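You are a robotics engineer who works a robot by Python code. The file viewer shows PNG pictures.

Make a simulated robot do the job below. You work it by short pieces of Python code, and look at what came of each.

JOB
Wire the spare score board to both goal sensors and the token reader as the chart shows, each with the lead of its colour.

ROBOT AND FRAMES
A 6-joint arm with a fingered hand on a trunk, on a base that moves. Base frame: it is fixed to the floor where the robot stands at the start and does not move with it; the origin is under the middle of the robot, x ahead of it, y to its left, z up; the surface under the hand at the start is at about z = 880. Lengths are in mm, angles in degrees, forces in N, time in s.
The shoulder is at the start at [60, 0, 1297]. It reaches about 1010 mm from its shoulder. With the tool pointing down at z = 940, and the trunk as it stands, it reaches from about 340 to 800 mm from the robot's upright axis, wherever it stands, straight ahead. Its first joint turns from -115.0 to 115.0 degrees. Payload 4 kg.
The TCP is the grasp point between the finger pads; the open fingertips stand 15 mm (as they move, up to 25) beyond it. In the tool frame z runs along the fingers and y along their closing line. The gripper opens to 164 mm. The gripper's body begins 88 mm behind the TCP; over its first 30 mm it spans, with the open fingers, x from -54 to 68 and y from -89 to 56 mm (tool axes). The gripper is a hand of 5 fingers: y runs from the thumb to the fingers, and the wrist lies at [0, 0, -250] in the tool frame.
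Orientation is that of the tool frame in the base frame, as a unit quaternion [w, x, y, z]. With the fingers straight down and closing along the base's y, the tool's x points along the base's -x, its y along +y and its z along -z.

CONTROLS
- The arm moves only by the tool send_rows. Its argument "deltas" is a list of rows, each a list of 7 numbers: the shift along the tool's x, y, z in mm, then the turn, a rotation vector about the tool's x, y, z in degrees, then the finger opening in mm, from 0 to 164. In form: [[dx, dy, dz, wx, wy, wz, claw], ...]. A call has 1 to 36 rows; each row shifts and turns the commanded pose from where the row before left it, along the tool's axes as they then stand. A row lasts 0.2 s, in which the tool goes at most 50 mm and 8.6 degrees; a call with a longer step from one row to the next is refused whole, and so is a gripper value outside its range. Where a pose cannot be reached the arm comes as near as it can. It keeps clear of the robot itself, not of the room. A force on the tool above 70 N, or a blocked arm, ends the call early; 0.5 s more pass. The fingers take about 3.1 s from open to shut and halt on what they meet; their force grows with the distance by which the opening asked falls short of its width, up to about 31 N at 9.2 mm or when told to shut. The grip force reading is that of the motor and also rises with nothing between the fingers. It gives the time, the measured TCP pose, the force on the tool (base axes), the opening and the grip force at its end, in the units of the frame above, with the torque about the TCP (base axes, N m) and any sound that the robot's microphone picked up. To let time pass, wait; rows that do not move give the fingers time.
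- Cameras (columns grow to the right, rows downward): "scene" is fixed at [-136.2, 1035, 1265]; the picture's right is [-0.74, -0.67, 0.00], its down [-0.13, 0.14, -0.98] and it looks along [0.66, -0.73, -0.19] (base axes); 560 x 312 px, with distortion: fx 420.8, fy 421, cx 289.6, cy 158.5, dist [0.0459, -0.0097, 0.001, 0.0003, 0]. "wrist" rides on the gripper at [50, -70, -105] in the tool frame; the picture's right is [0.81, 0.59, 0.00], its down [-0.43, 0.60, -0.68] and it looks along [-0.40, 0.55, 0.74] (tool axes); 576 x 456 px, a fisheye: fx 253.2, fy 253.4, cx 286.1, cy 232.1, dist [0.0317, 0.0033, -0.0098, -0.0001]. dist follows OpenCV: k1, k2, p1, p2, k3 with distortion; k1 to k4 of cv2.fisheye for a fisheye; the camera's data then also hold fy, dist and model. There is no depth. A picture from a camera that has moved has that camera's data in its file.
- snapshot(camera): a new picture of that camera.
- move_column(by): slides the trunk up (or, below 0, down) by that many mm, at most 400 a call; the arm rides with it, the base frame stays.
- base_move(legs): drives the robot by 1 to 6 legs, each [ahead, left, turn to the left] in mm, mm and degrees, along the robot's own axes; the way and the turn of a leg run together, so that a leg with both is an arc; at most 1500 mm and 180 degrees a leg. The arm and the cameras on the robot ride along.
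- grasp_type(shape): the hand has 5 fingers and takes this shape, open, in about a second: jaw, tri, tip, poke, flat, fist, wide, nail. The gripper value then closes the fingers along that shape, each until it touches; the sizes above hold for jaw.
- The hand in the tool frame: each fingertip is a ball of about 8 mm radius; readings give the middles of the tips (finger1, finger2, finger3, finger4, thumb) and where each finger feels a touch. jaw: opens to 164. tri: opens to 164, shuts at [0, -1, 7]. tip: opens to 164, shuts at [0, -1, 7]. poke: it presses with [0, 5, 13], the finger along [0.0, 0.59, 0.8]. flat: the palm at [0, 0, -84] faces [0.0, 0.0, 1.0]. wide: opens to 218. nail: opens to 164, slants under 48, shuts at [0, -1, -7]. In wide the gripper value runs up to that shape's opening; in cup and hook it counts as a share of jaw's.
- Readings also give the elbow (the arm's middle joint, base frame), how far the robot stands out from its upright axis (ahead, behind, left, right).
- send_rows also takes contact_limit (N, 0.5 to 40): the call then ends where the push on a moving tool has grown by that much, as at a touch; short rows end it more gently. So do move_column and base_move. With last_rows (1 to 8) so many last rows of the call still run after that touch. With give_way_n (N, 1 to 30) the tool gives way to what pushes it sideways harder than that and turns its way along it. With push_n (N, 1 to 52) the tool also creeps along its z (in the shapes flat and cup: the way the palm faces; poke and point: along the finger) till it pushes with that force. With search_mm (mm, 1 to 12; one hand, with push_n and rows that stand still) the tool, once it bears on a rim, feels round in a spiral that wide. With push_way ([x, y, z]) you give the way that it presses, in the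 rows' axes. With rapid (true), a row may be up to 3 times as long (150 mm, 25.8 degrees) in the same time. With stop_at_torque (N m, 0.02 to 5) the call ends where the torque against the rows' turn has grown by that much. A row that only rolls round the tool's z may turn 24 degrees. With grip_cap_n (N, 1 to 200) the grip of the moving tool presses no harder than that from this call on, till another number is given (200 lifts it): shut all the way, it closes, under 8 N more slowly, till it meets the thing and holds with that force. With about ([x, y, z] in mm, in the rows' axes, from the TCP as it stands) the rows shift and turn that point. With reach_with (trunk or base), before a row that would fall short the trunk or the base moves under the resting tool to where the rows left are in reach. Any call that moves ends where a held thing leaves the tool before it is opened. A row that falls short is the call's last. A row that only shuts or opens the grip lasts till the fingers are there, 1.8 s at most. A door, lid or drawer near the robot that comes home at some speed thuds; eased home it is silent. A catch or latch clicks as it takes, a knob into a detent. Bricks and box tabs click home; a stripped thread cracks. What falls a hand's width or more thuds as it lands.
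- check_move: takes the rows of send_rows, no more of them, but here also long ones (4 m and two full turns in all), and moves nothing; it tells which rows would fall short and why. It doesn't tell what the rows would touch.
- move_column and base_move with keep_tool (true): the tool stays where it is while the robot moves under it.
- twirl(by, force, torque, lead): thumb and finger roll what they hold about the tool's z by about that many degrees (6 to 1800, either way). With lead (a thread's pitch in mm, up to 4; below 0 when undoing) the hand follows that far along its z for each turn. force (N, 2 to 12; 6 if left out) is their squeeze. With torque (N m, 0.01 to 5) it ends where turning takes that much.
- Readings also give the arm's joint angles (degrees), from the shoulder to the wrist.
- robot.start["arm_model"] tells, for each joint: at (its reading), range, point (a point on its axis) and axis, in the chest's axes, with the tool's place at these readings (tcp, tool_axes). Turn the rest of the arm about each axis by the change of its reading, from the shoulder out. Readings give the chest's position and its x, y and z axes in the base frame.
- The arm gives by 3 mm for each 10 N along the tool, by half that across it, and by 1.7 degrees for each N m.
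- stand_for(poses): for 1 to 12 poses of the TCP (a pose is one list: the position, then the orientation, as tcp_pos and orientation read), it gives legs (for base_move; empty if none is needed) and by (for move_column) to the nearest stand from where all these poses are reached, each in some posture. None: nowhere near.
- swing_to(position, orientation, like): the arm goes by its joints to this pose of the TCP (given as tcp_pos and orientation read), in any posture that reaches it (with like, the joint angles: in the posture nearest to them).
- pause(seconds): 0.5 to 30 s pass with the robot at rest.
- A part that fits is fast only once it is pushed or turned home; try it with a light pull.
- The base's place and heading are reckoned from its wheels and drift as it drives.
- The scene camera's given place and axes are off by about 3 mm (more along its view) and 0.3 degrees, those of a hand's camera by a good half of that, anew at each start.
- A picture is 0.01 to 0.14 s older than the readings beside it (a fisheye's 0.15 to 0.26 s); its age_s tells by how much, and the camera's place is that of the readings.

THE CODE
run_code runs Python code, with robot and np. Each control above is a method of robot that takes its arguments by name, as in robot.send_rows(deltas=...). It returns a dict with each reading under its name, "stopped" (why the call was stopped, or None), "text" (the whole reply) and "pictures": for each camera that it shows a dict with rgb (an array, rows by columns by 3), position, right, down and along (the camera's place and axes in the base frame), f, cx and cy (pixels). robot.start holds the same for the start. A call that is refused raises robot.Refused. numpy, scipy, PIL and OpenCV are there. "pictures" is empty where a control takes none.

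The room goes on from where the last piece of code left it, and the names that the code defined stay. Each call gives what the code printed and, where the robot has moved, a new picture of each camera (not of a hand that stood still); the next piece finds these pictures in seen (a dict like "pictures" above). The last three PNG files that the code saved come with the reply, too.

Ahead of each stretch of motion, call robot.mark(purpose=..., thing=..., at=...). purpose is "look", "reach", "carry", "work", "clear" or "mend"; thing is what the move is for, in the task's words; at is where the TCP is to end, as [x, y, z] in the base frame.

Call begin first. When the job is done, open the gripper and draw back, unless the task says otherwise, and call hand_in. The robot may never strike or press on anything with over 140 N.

Request:
begin()

```text
The code runs in /workdir/runs/start0.
clock: 0.0
tcp_pos: [478.3, -75.8, 1277.1]
orientation: [0.0, 0.0, 1.0, 0.001]
ft_force: [-0.2, -0.3, 0.1]
torque: [-0.02, 0.02, 0.02]
width: 164.0
finger_force: 0.0
shape: jaw
fingertips: [[85.0, -27.8, 6.8], [53.0, 72.8, 6.4], [-53.2, 73.0, 7.6], [-85.0, -28.2, 6.6], [-0.3, -89.8, 6.8]]
joint angles: [10.2, -0.4, 0.0, 113.5, 0.0, 66.8, -100.2]
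elbow: [95.0, -8.2, 1650.7]
trunk travel left (down, up): [-825.0, 165.0]
robot x, y, heading: [1.4, 2.0, -0.0]
stands out: [575.0, 308.0, 308.0, 308.0]
chest position: [1.2, 1.1, 1297.3]
chest axes: [[1.0, 0.0, -0.0008], [0.0, 1.0, -0.0007], [0.0008, 0.0007, 1.0]]
at 0 s; pictures: scene, wrist
```

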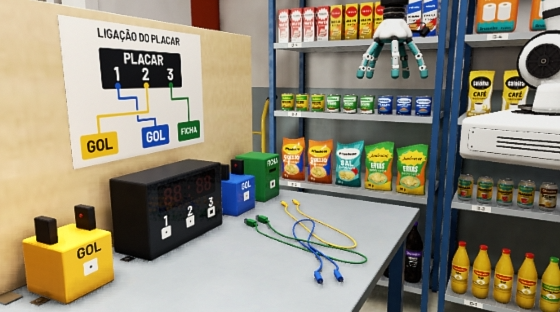

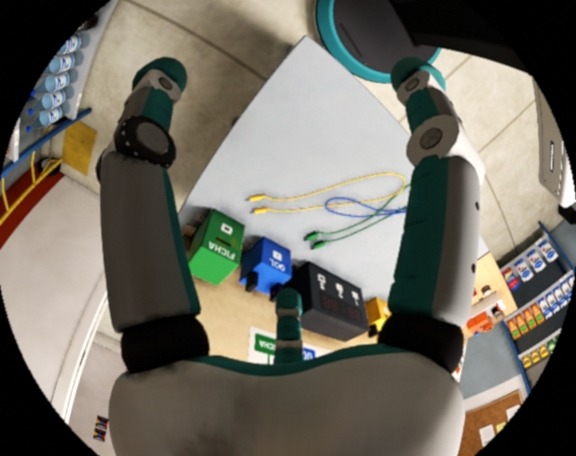

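```python
import cv2, json
from PIL import Image
S=robot.start
print(S.keys())
for k,v in S.items():
    if k not in('pictures','text'): print(k,v)
for c,p in S['pictures'].items():
    print(c,{k:v for k,v in p.items() if k!='rgb'})
def save(img,name,scale=3,box=None):
    im=Image.fromarray(np.asarray(img).astype(np.uint8))
    if box: im=im.crop(box)
    im=im.resize((int(im.width*scale),int(im.height*scale)),Image.BICUBIC)
    im.save(name)
save(S['pictures']['scene']['rgb'],'scene.png',3)
save(S['pictures']['wrist']['rgb'],'wrist.png',5,(170,150,430,380))
```

```text
dict_keys(['stopped', 'text', 'clock', 'tcp_pos', 'orientation', 'ft_force', 'torque', 'width', 'finger_force', 'shape', 'fingertips', 'joint angles', 'elbow', 'trunk travel left (down, up)', 'robot x, y, heading', 'stands out', 'chest position', 'chest axes', 'pictures', 'arm_model'])
stopped None
clock 0.0
tcp_pos [478.3, -75.8, 1277.1]
orientation [0.0, 0.0, 1.0, 0.001]
ft_force [-0.2, -0.3, 0.1]
torque [-0.02, 0.02, 0.02]
width 164.0
finger_force 0.0
shape jaw
fingertips [[85.0, -27.8, 6.8], [53.0, 72.8, 6.4], [-53.2, 73.0, 7.6], [-85.0, -28.2, 6.6], [-0.3, -89.8, 6.8]]
joint angles [10.2, -0.4, 0.0, 113.5, 0.0, 66.8, -100.2]
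elbow [95.0, -8.2, 1650.7]
trunk travel left (down, up) [-825.0, 165.0]
robot x, y, heading [1.4, 2.0, -0.0]
stands out [575.0, 308.0, 308.0, 308.0]
chest position [1.2, 1.1, 1297.3]
chest axes [[1.0, 0.0, -0.0008], [0.0, 1.0, -0.0007], [0.0008, 0.0007, 1.0]]
arm_model {'at': [10.22, -0.37, 0.0, 113.53, -0.01, 66.84, -100.22], 'range': [[-112.0, 112.0], [-18.0, 155.0], [0.0, 0.0], [2.0, 147.0], [-164.0, 164.0], [-81.0, 81.0], [-172.0, 172.0]], 'point': [[59.0, -0.8, -99.6], [59.0, -0.9, 0.4], [58.2, -0.8, 106.2], [94.8, -7.6, 353.4], [226.9, -31.4, 338.4], [475.7, -76.2, 230.5], [475.8, -76.2, 160.5]], 'axis': [[0.0008, 0.0007, -1.0], [0.1775, 0.9841, 0.0008], [0.0, 0.0, 0.0], [0.1775, 0.9841, 0.0008], [0.9051, -0.1629, -0.3927], [0.1775, 0.9841, 0.0007], [0.0008, 0.0006, -1.0]], 'slides': [False, False, False, False, False, False, False], 'tcp': [475.9, -76.1, -19.5], 'tool_axes': [[-1.0, 0.0, -0.0008], [0.0, 1.0, 0.0006], [0.0008, 0.0006, -1.0]]}
scene {'position': array([-136.2, 1035. , 1265. ]), 'right': array([-0.7395, -0.6732,  0.    ]), 'down': array([-0.1285,  0.1412, -0.9816]), 'along': array([ 0.6608, -0.7259, -0.1909]), 'f': 420.8, 'cx': 289.6, 'cy': 158.5, 'fy': 421.0, 'dist': array([ 0.0459, -0.0097,  0.001 ,  0.0003,  0.    ]), 'model': 'radial', 'age_s': 0.076}
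wrist {'position': array([ 426.7, -143.4, 1381.5]), 'right': array([-8.092e-01,  5.875e-01, -6.000e-04]), 'down': array([0.4327, 0.5967, 0.6757]), 'along': array([ 0.3973,  0.5466, -0.7371]), 'f': 253.2, 'cx': 286.1, 'cy': 232.1, 'fy': 253.4, 'dist': array([ 0.0317,  0.0033, -0.0098, -0.0001]), 'model': 'fisheye', 'age_s': 0.249}
at 0 s; pictures: scene.png, wrist.png
```

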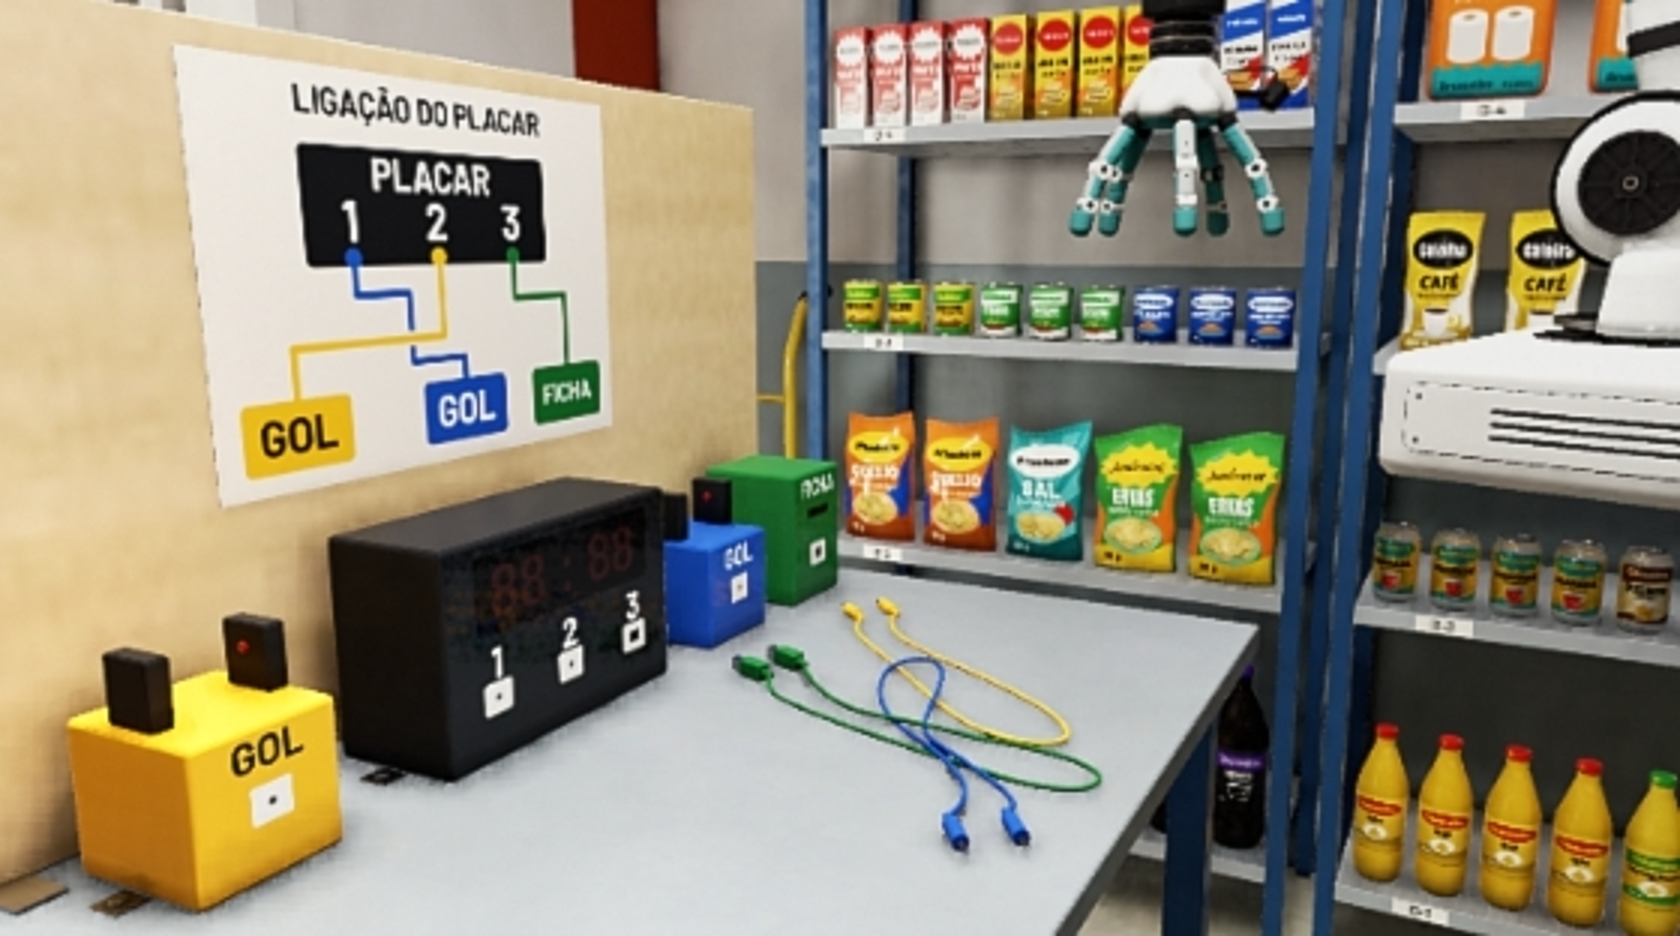

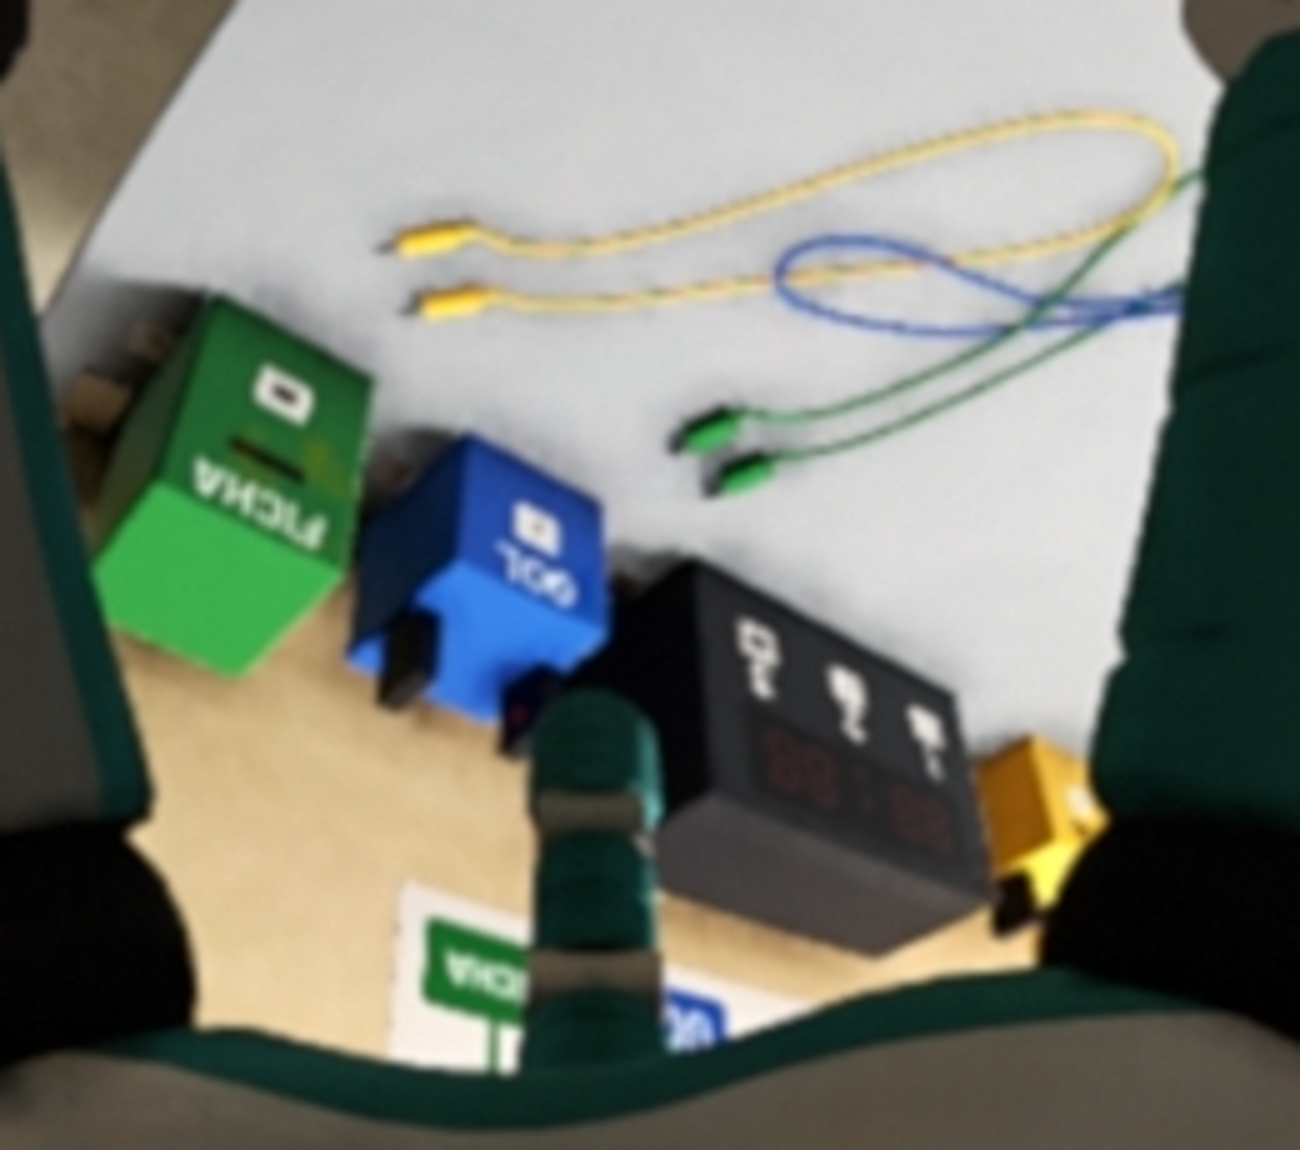

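```python
from scipy.spatial.transform import Rotation as Rot
from scipy.optimize import least_squares
def camR(p): 
    R=np.array([p['right'],p['down'],p['along']],float)
    U,_,Vt=np.linalg.svd(R); return U@Vt
def K(p): return np.array([[p['f'],0,p['cx']],[0,p['fy'],p['cy']],[0,0,1.]])
def ray(p,uv):
    uv=np.array(uv,float).reshape(-1,1,2)
    if p['model']=='fisheye':
        x=(uv[:,0,0]-p['cx'])/p['f']; y=(uv[:,0,1]-p['cy'])/p['fy']
        td=np.hypot(x,y); th=td.copy(); k=p['dist']
        for i in range(20):
            f=th*(1+k[0]*th**2+k[1]*th**4+k[2]*th**6+k[3]*th**8)-td
            df=1+3*k[0]*th**2+5*k[1]*th**4+7*k[2]*th**6+9*k[3]*th**8
            th=th-f/df
        s=np.sin(th)/np.maximum(td,1e-9)
        d=np.stack([x*s,y*s,np.cos(th)],1)
    else:
        n=cv2.undistortPoints(uv,K(p),np.array(p['dist']))[:,0]
        d=np.c_[n,np.ones(len(n))]; d/=np.linalg.norm(d,axis=1)[:,None]
    return d@camR(p)
def proj(p,P):
    P=np.array(P,float).reshape(-1,3)
    c=(P-p['position'])@camR(p).T
    k=p['dist']
    if p['model']=='fisheye':
        r=np.hypot(c[:,0],c[:,1]); th=np.arctan2(r,c[:,2])
        td=th*(1+k[0]*th**2+k[1]*th**4+k[2]*th**6+k[3]*th**8)
        s=td/np.maximum(r,1e-9)
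        return np.stack([p['f']*c[:,0]*s+p['cx'],p['fy']*c[:,1]*s+p['cy']],1)
    x=c[:,0]/c[:,2]; y=c[:,1]/c[:,2]; r2=x*x+y*y
    m=1+k[0]*r2+k[1]*r2**2+k[4]*r2**3
    xd=x*m+2*k[2]*x*y+k[3]*(r2+2*x*x); yd=y*m+k[2]*(r2+2*y*y)+2*k[3]*x*y
    return np.stack([p['f']*xd+p['cx'],p['fy']*yd+p['cy']],1)
def onplane(p,uv,ax,val):
    d=ray(p,uv); t=(val-p['position'][ax])/d[:,ax]
    return p['position']+d*t[:,None]
def tri(obs):
    A=np.zeros((3,3));b=np.zeros(3)
    for p,uv in obs:
        d=ray(p,uv)[0]; M=np.eye(3)-np.outer(d,d); A+=M;b+=M@p['position']
    X=np.linalg.solve(A,b)
    return X,[np.round(proj(p,X)[0]-np.array(uv),1) for p,uv in obs]
def avg(cam,n=6):
    ps=[robot.snapshot(camera=cam)['pictures'][cam] for i in range(n)]
    p=dict(ps[-1]); p['rgb']=np.mean([q['rgb'].astype(float) for q in ps],0)
    return p
def crop(p,name,box,scale=8,gain=1.0,gamma=1.0,pts=None,step=10):
    from PIL import ImageDraw
    img=np.clip(255*(np.clip(np.asarray(p['rgb'],float)*gain,0,255)/255)**gamma,0,255).astype(np.uint8)
    im=Image.fromarray(img).crop(box)
    im=im.resize((im.width*scale,im.height*scale),Image.BICUBIC)
    d=ImageDraw.Draw(im)
    for u in range((box[0]//step+1)*step,box[2],step):
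        x=(u-box[0]+.5)*scale; d.line([x,0,x,8],fill=(255,0,0)); d.text((x+2,8),str(u),fill=(255,0,0))
    for v in range((box[1]//step+1)*step,box[3],step):
        y=(v-box[1]+.5)*scale; d.line([0,y,8,y],fill=(255,0,0)); d.text((10,y-5),str(v),fill=(255,0,0))
    if pts is not None:
        for u,v in pts:
            x=(u-box[0]+.5)*scale;y=(v-box[1]+.5)*scale
            d.line([x-4,y,x+4,y],fill=(255,0,255)); d.line([x,y-4,x,y+4],fill=(255,0,255))
    im.save(name)
sc0=avg('scene',8); wr0=avg('wrist',8)
crop(sc0,'a.png',(230,185,380,295),10)
crop(sc0,'b.png',(140,140,290,260),10)
crop(wr0,'c.png',(190,160,410,330),7)
print(wr0['position'],wr0['along'])
```

```text
[ 426.7 -143.4 1381.5] [ 0.3973  0.5466 -0.7371]
at 0 s; pictures: a.png, b.png, c.png
```

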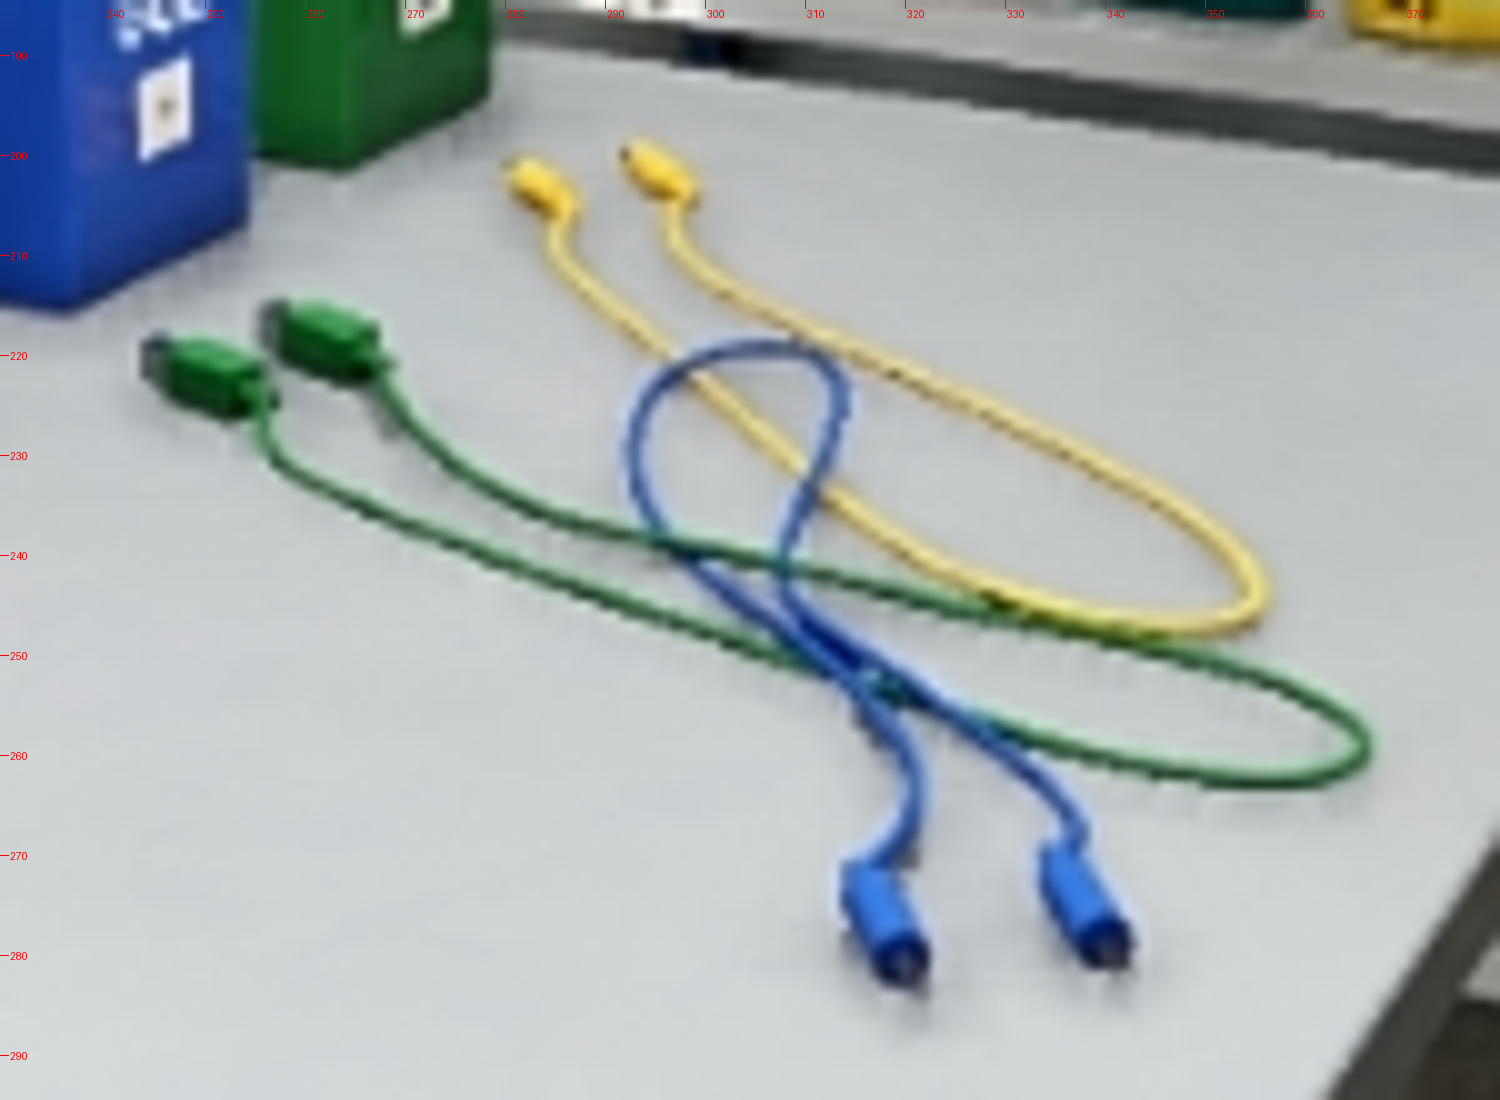

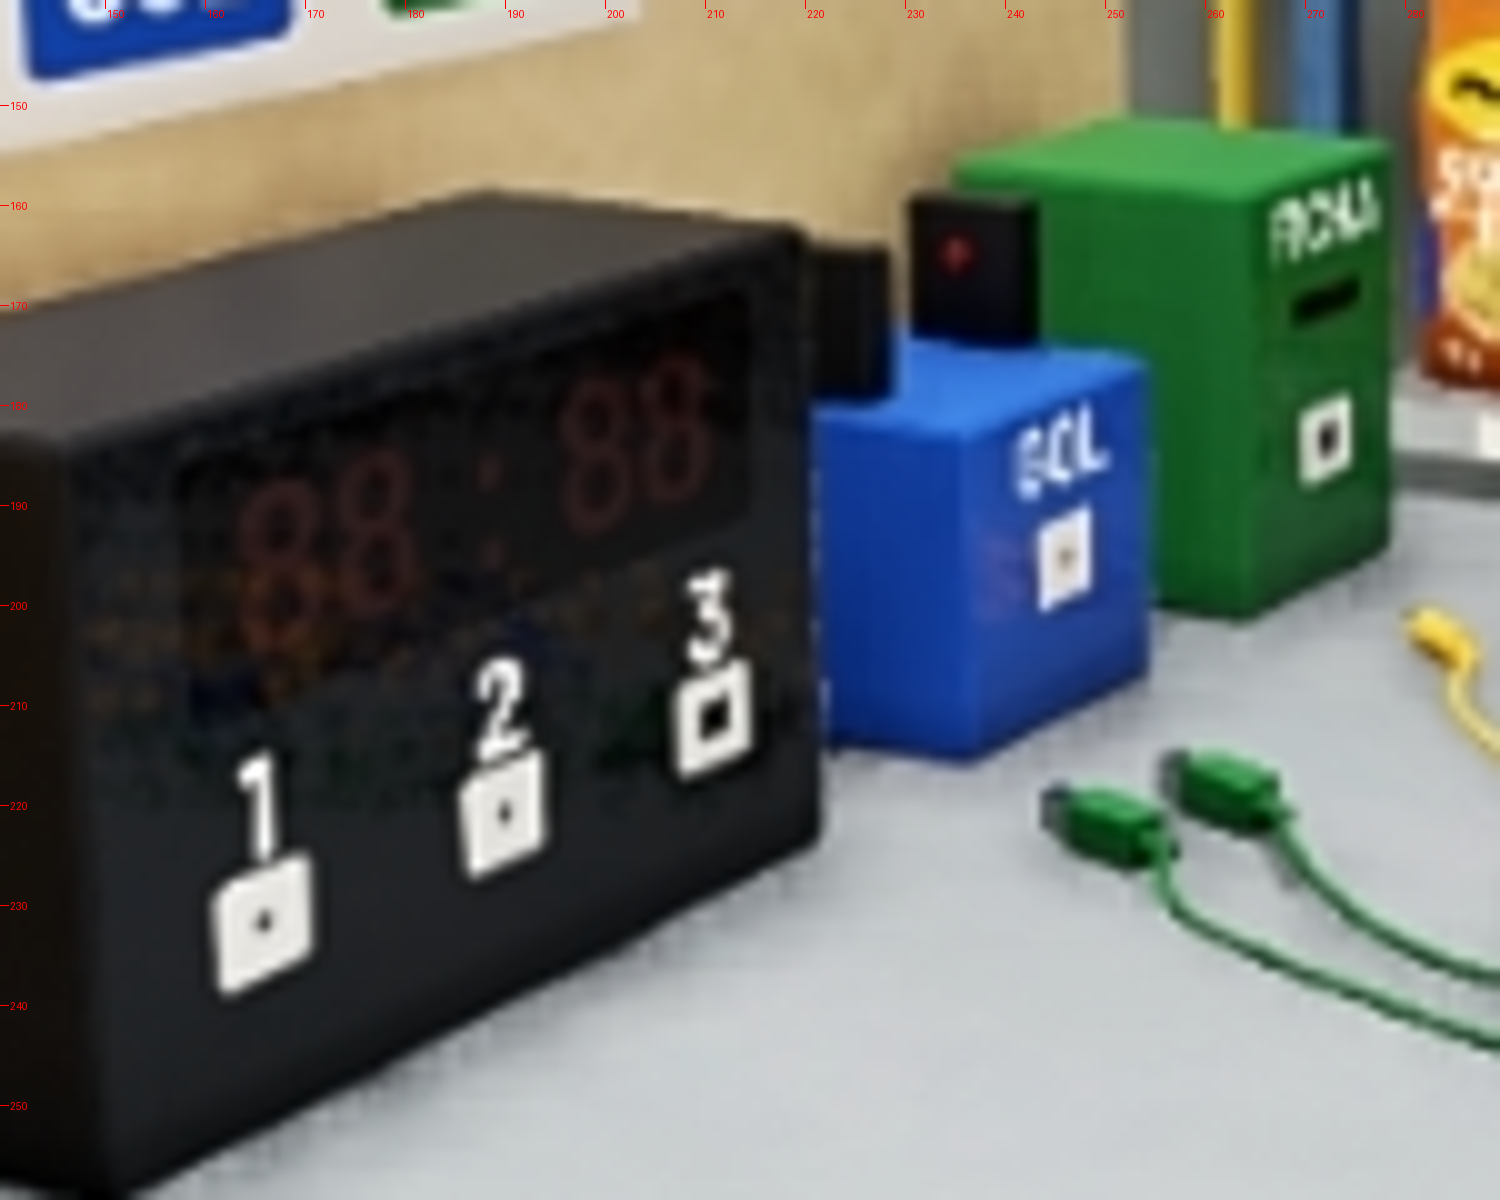

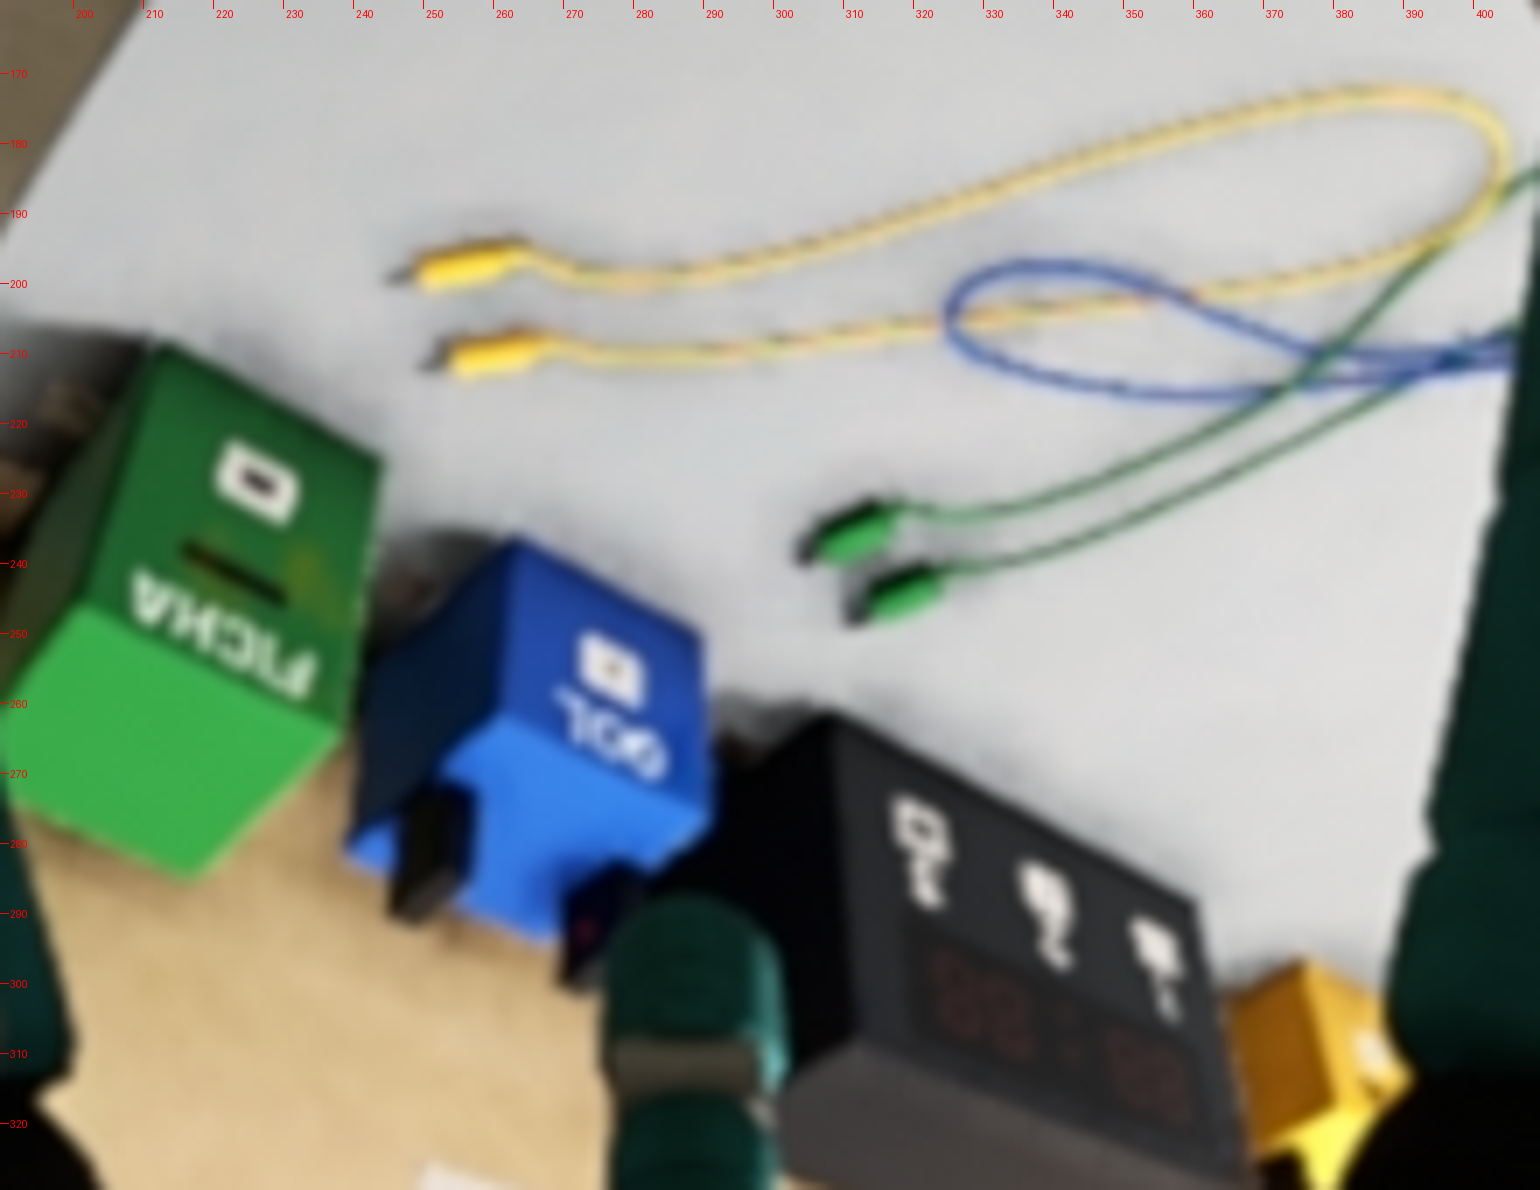

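```python
crop(sc0,'a.png',(10,195,130,312),10)
pairs={
's1':((165.4,231.1),(354.2,294.3)),
's2':((189.5,220.4),(338.8,286.3)),
's3':((210.4,210.9),(320.6,277.6)),
'sB':((245.6,194.6),(276.5,254.6)),
'sG':((271.8,182.9),(226.2,227.9)),
'sY':((90.5,266.2),(385.5,309.7)),
'boardBR':((221.3,223.2),(307.8,260.5)),
'boardBL':((151.5,259.5),(360.3,288.3)),
'blueBR':((254,206.8),(263.2,236)),
'blueBL':((236,215.5),(289.8,250)),
'greenBR':((278.2,193.8),(212.5,208)),
'greenBL':((263.5,201.2),(244.3,225)),
'greenTL':((263.3,158.5),(238,264.5)),
'yA':((295,201.3),(255,197.5)),
'yB':((283.2,203),(260,210)),
'gA':((261.8,218.5),(311.3,235.5)),
'gB':((250.5,222.2),(318.3,244)),
}
for k,(a,b) in pairs.items():
    X,r=tri([(sc0,a),(wr0,b)]); print(k,X.round(1),r)
for k,uv in {'b1 rear':(316,272),'b1 front':(319.3,280.3),'b2 rear':(335.5,270.5),'b2 front':(339.8,278.5),'b1tip':(320.3,281.5),'b2tip':(341,279.5)}.items():
    print(k,onplane(sc0,uv,2,888).round(1))
```

```text
s1 [659.1 563.  925.6] [array([1.6, 2. ]), array([-0.4,  1.7])]
s2 [679.4 486.6 925.6] [array([1.5, 1.8]), array([-0.4,  1.7])]
s3 [701.7 409.1 926. ] [array([1.2, 1.4]), array([-0.4,  1.5])]
sB [745.9 249.7 926.5] [array([1.2, 1.3]), array([-0.5,  1.8])]
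sG [787.7 100.3 926.4] [array([1., 1.]), array([-0.5,  1.8])]
sY [605.2 746.7 926.2] [array([1.6, 2.1]), array([-0.2,  1.2])]
boardBR [716.2 365.3 879.2] [array([0.9, 0.9]), array([-0.3,  1.1])]
boardBL [645.9 607.9 880. ] [array([1.2, 1.3]), array([-0.2,  1. ])]
blueBR [760.  206.7 878.7] [array([0.7, 0.6]), array([-0.3,  1. ])]
blueBL [735.1 297.  878.4] [array([1.1, 1.1]), array([-0.4,  1.5])]
greenBR [804.6  54.5 878.4] [array([0.8, 0.7]), array([-0.4,  1.3])]
greenBL [777.9 147.6 878.1] [array([1.1, 1. ]), array([-0.5,  1.6])]
greenTL [ 776.3  148.9 1014.8] [array([0.8, 1. ]), array([-0.4,  1.7])]
yA [693.5  94.  883.6] [array([1. , 0.8]), array([-0.6,  1.6])]
yB [708.6 131.  883.1] [array([1.1, 0.9]), array([-0.6,  1.6])]
gA [650.3 278.4 885.1] [array([1.1, 1. ]), array([-0.5,  1.4])]
gB [651.9 318.3 884.7] [array([1.1, 1. ]), array([-0.4,  1.4])]
b1 rear [[345.1 429.3 888. ]]
b1 front [[319.1 451.8 888. ]]
b2 rear [[320.7 398.2 888. ]]
b2 front [[294.9 419.8 888. ]]
b1tip [[314.8 454.2 888. ]]
b2tip [[290.9 421.5 888. ]]
at 0 s; pictures: a.png
```

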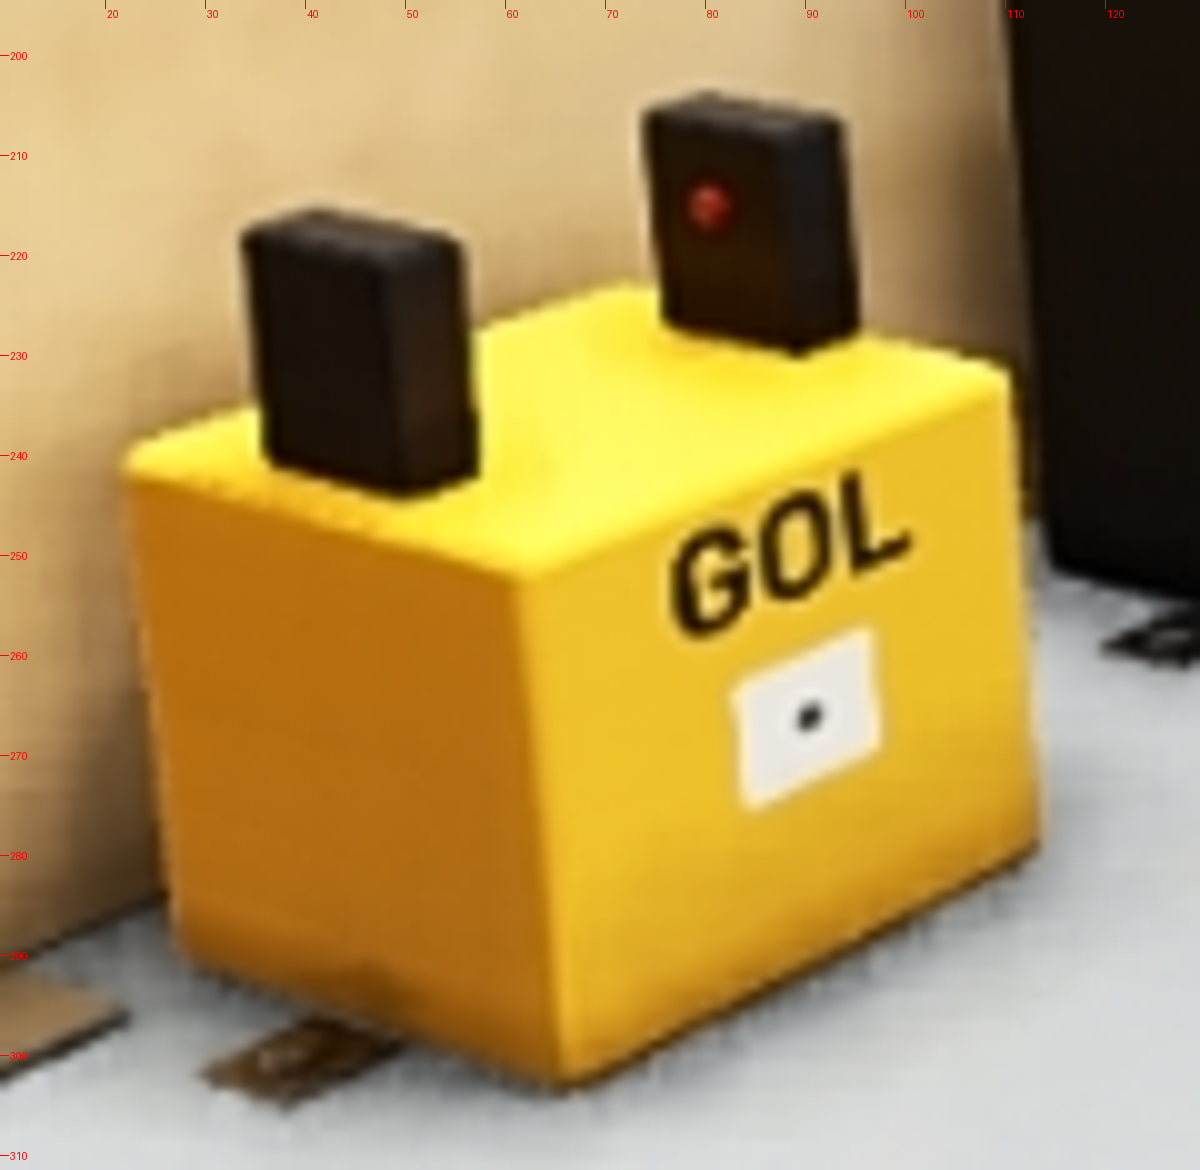

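```python
ang=np.radians(15.77); U=np.array([np.cos(ang),np.sin(ang),0]); V=np.array([-np.sin(ang),np.cos(ang),0]); Z=np.array([0,0,1.])
def uvz(P): P=np.asarray(P,float); return np.stack([P@U,P@V,P@Z],-1)
def W(u,v,z): return u*U+v*V+z*Z
def ortho(p,name,u0,u1,v0,v1,z,s=2.0,gain=1,grid=50,gamma=1.0):
    from PIL import ImageDraw
    uu=np.arange(u1,u0,-1/s); vv=np.arange(v1,v0,-1/s)
    P=uu[:,None,None]*U+vv[None,:,None]*V+z*Z
    q=proj(p,P.reshape(-1,3)).reshape(len(uu),len(vv),2).astype(np.float32)
    img=cv2.remap(np.asarray(p['rgb'],np.float32),q[...,0],q[...,1],cv2.INTER_CUBIC)
    img=255*(np.clip(img*gain,0,255)/255)**gamma
    im=Image.fromarray(img.astype(np.uint8)); d=ImageDraw.Draw(im)
    for u in np.arange(np.ceil(u0/grid)*grid,u1,grid):
        y=(u1-u)*s; d.line([0,y,8,y],fill=(255,0,0)); d.text((10,y-5),'u%d'%u,fill=(255,0,0))
        for v in np.arange(np.ceil(v0/grid)*grid,v1,grid):
            x=(v1-v)*s; d.line([x-2,y,x+2,y],fill=(255,0,0)); d.line([x,y-2,x,y+2],fill=(255,0,0))
    for v in np.arange(np.ceil(v0/grid)*grid,v1,grid):
        x=(v1-v)*s; d.text((x-8,2),'v%d'%v,fill=(255,0,0))
    if name: im.save(name)
    return im
ortho(sc0,'a.png',330,850,-250,620,885,1.7)
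ortho(wr0,'b.png',330,850,-250,620,885,1.7)
crop(sc0,'c.png',(345,0,445,90),12,gamma=0.8)
for uv in [(419,208.5),(352,311),(281,189)]: print(uvz(onplane(sc0,uv,2,879)).round(0))
print(uvz(onplane(wr0,(306,37),2,879)).round(0))
for k,(a,b) in pairs.items():
    X,r=tri([(sc0,a),(wr0,b)]); print(k,uvz(X).round(1))
```

```text
[[ 345. -218.  879.]]
[[346. 406. 879.]]
[[ 814. -229.  879.]]
[[ 344. -231.  879.]]
s1 [787.3 362.7 925.6]
s2 [786.  283.6 925.6]
s3 [786.5 203.  926. ]
sB [785.7  37.6 926.5]
sG [ 785.3 -117.6  926.4]
sY [785.4 554.1 926.2]
boardBR [788.5 156.9 879.2]
boardBL [786.8 409.5 880. ]
blueBR [787.6  -7.7 878.7]
blueBL [788.2  86.1 878.4]
greenBR [ 789.1 -166.3  878.4]
greenBL [788.7 -69.3 878.1]
greenTL [ 787.5  -67.6 1014.8]
yA [692.9 -98.  883.6]
yB [717.5 -66.5 883.1]
gA [701.5  91.2 885.1]
gB [713.9 129.2 884.7]
at 0 s; pictures: a.png, b.png, c.png
```

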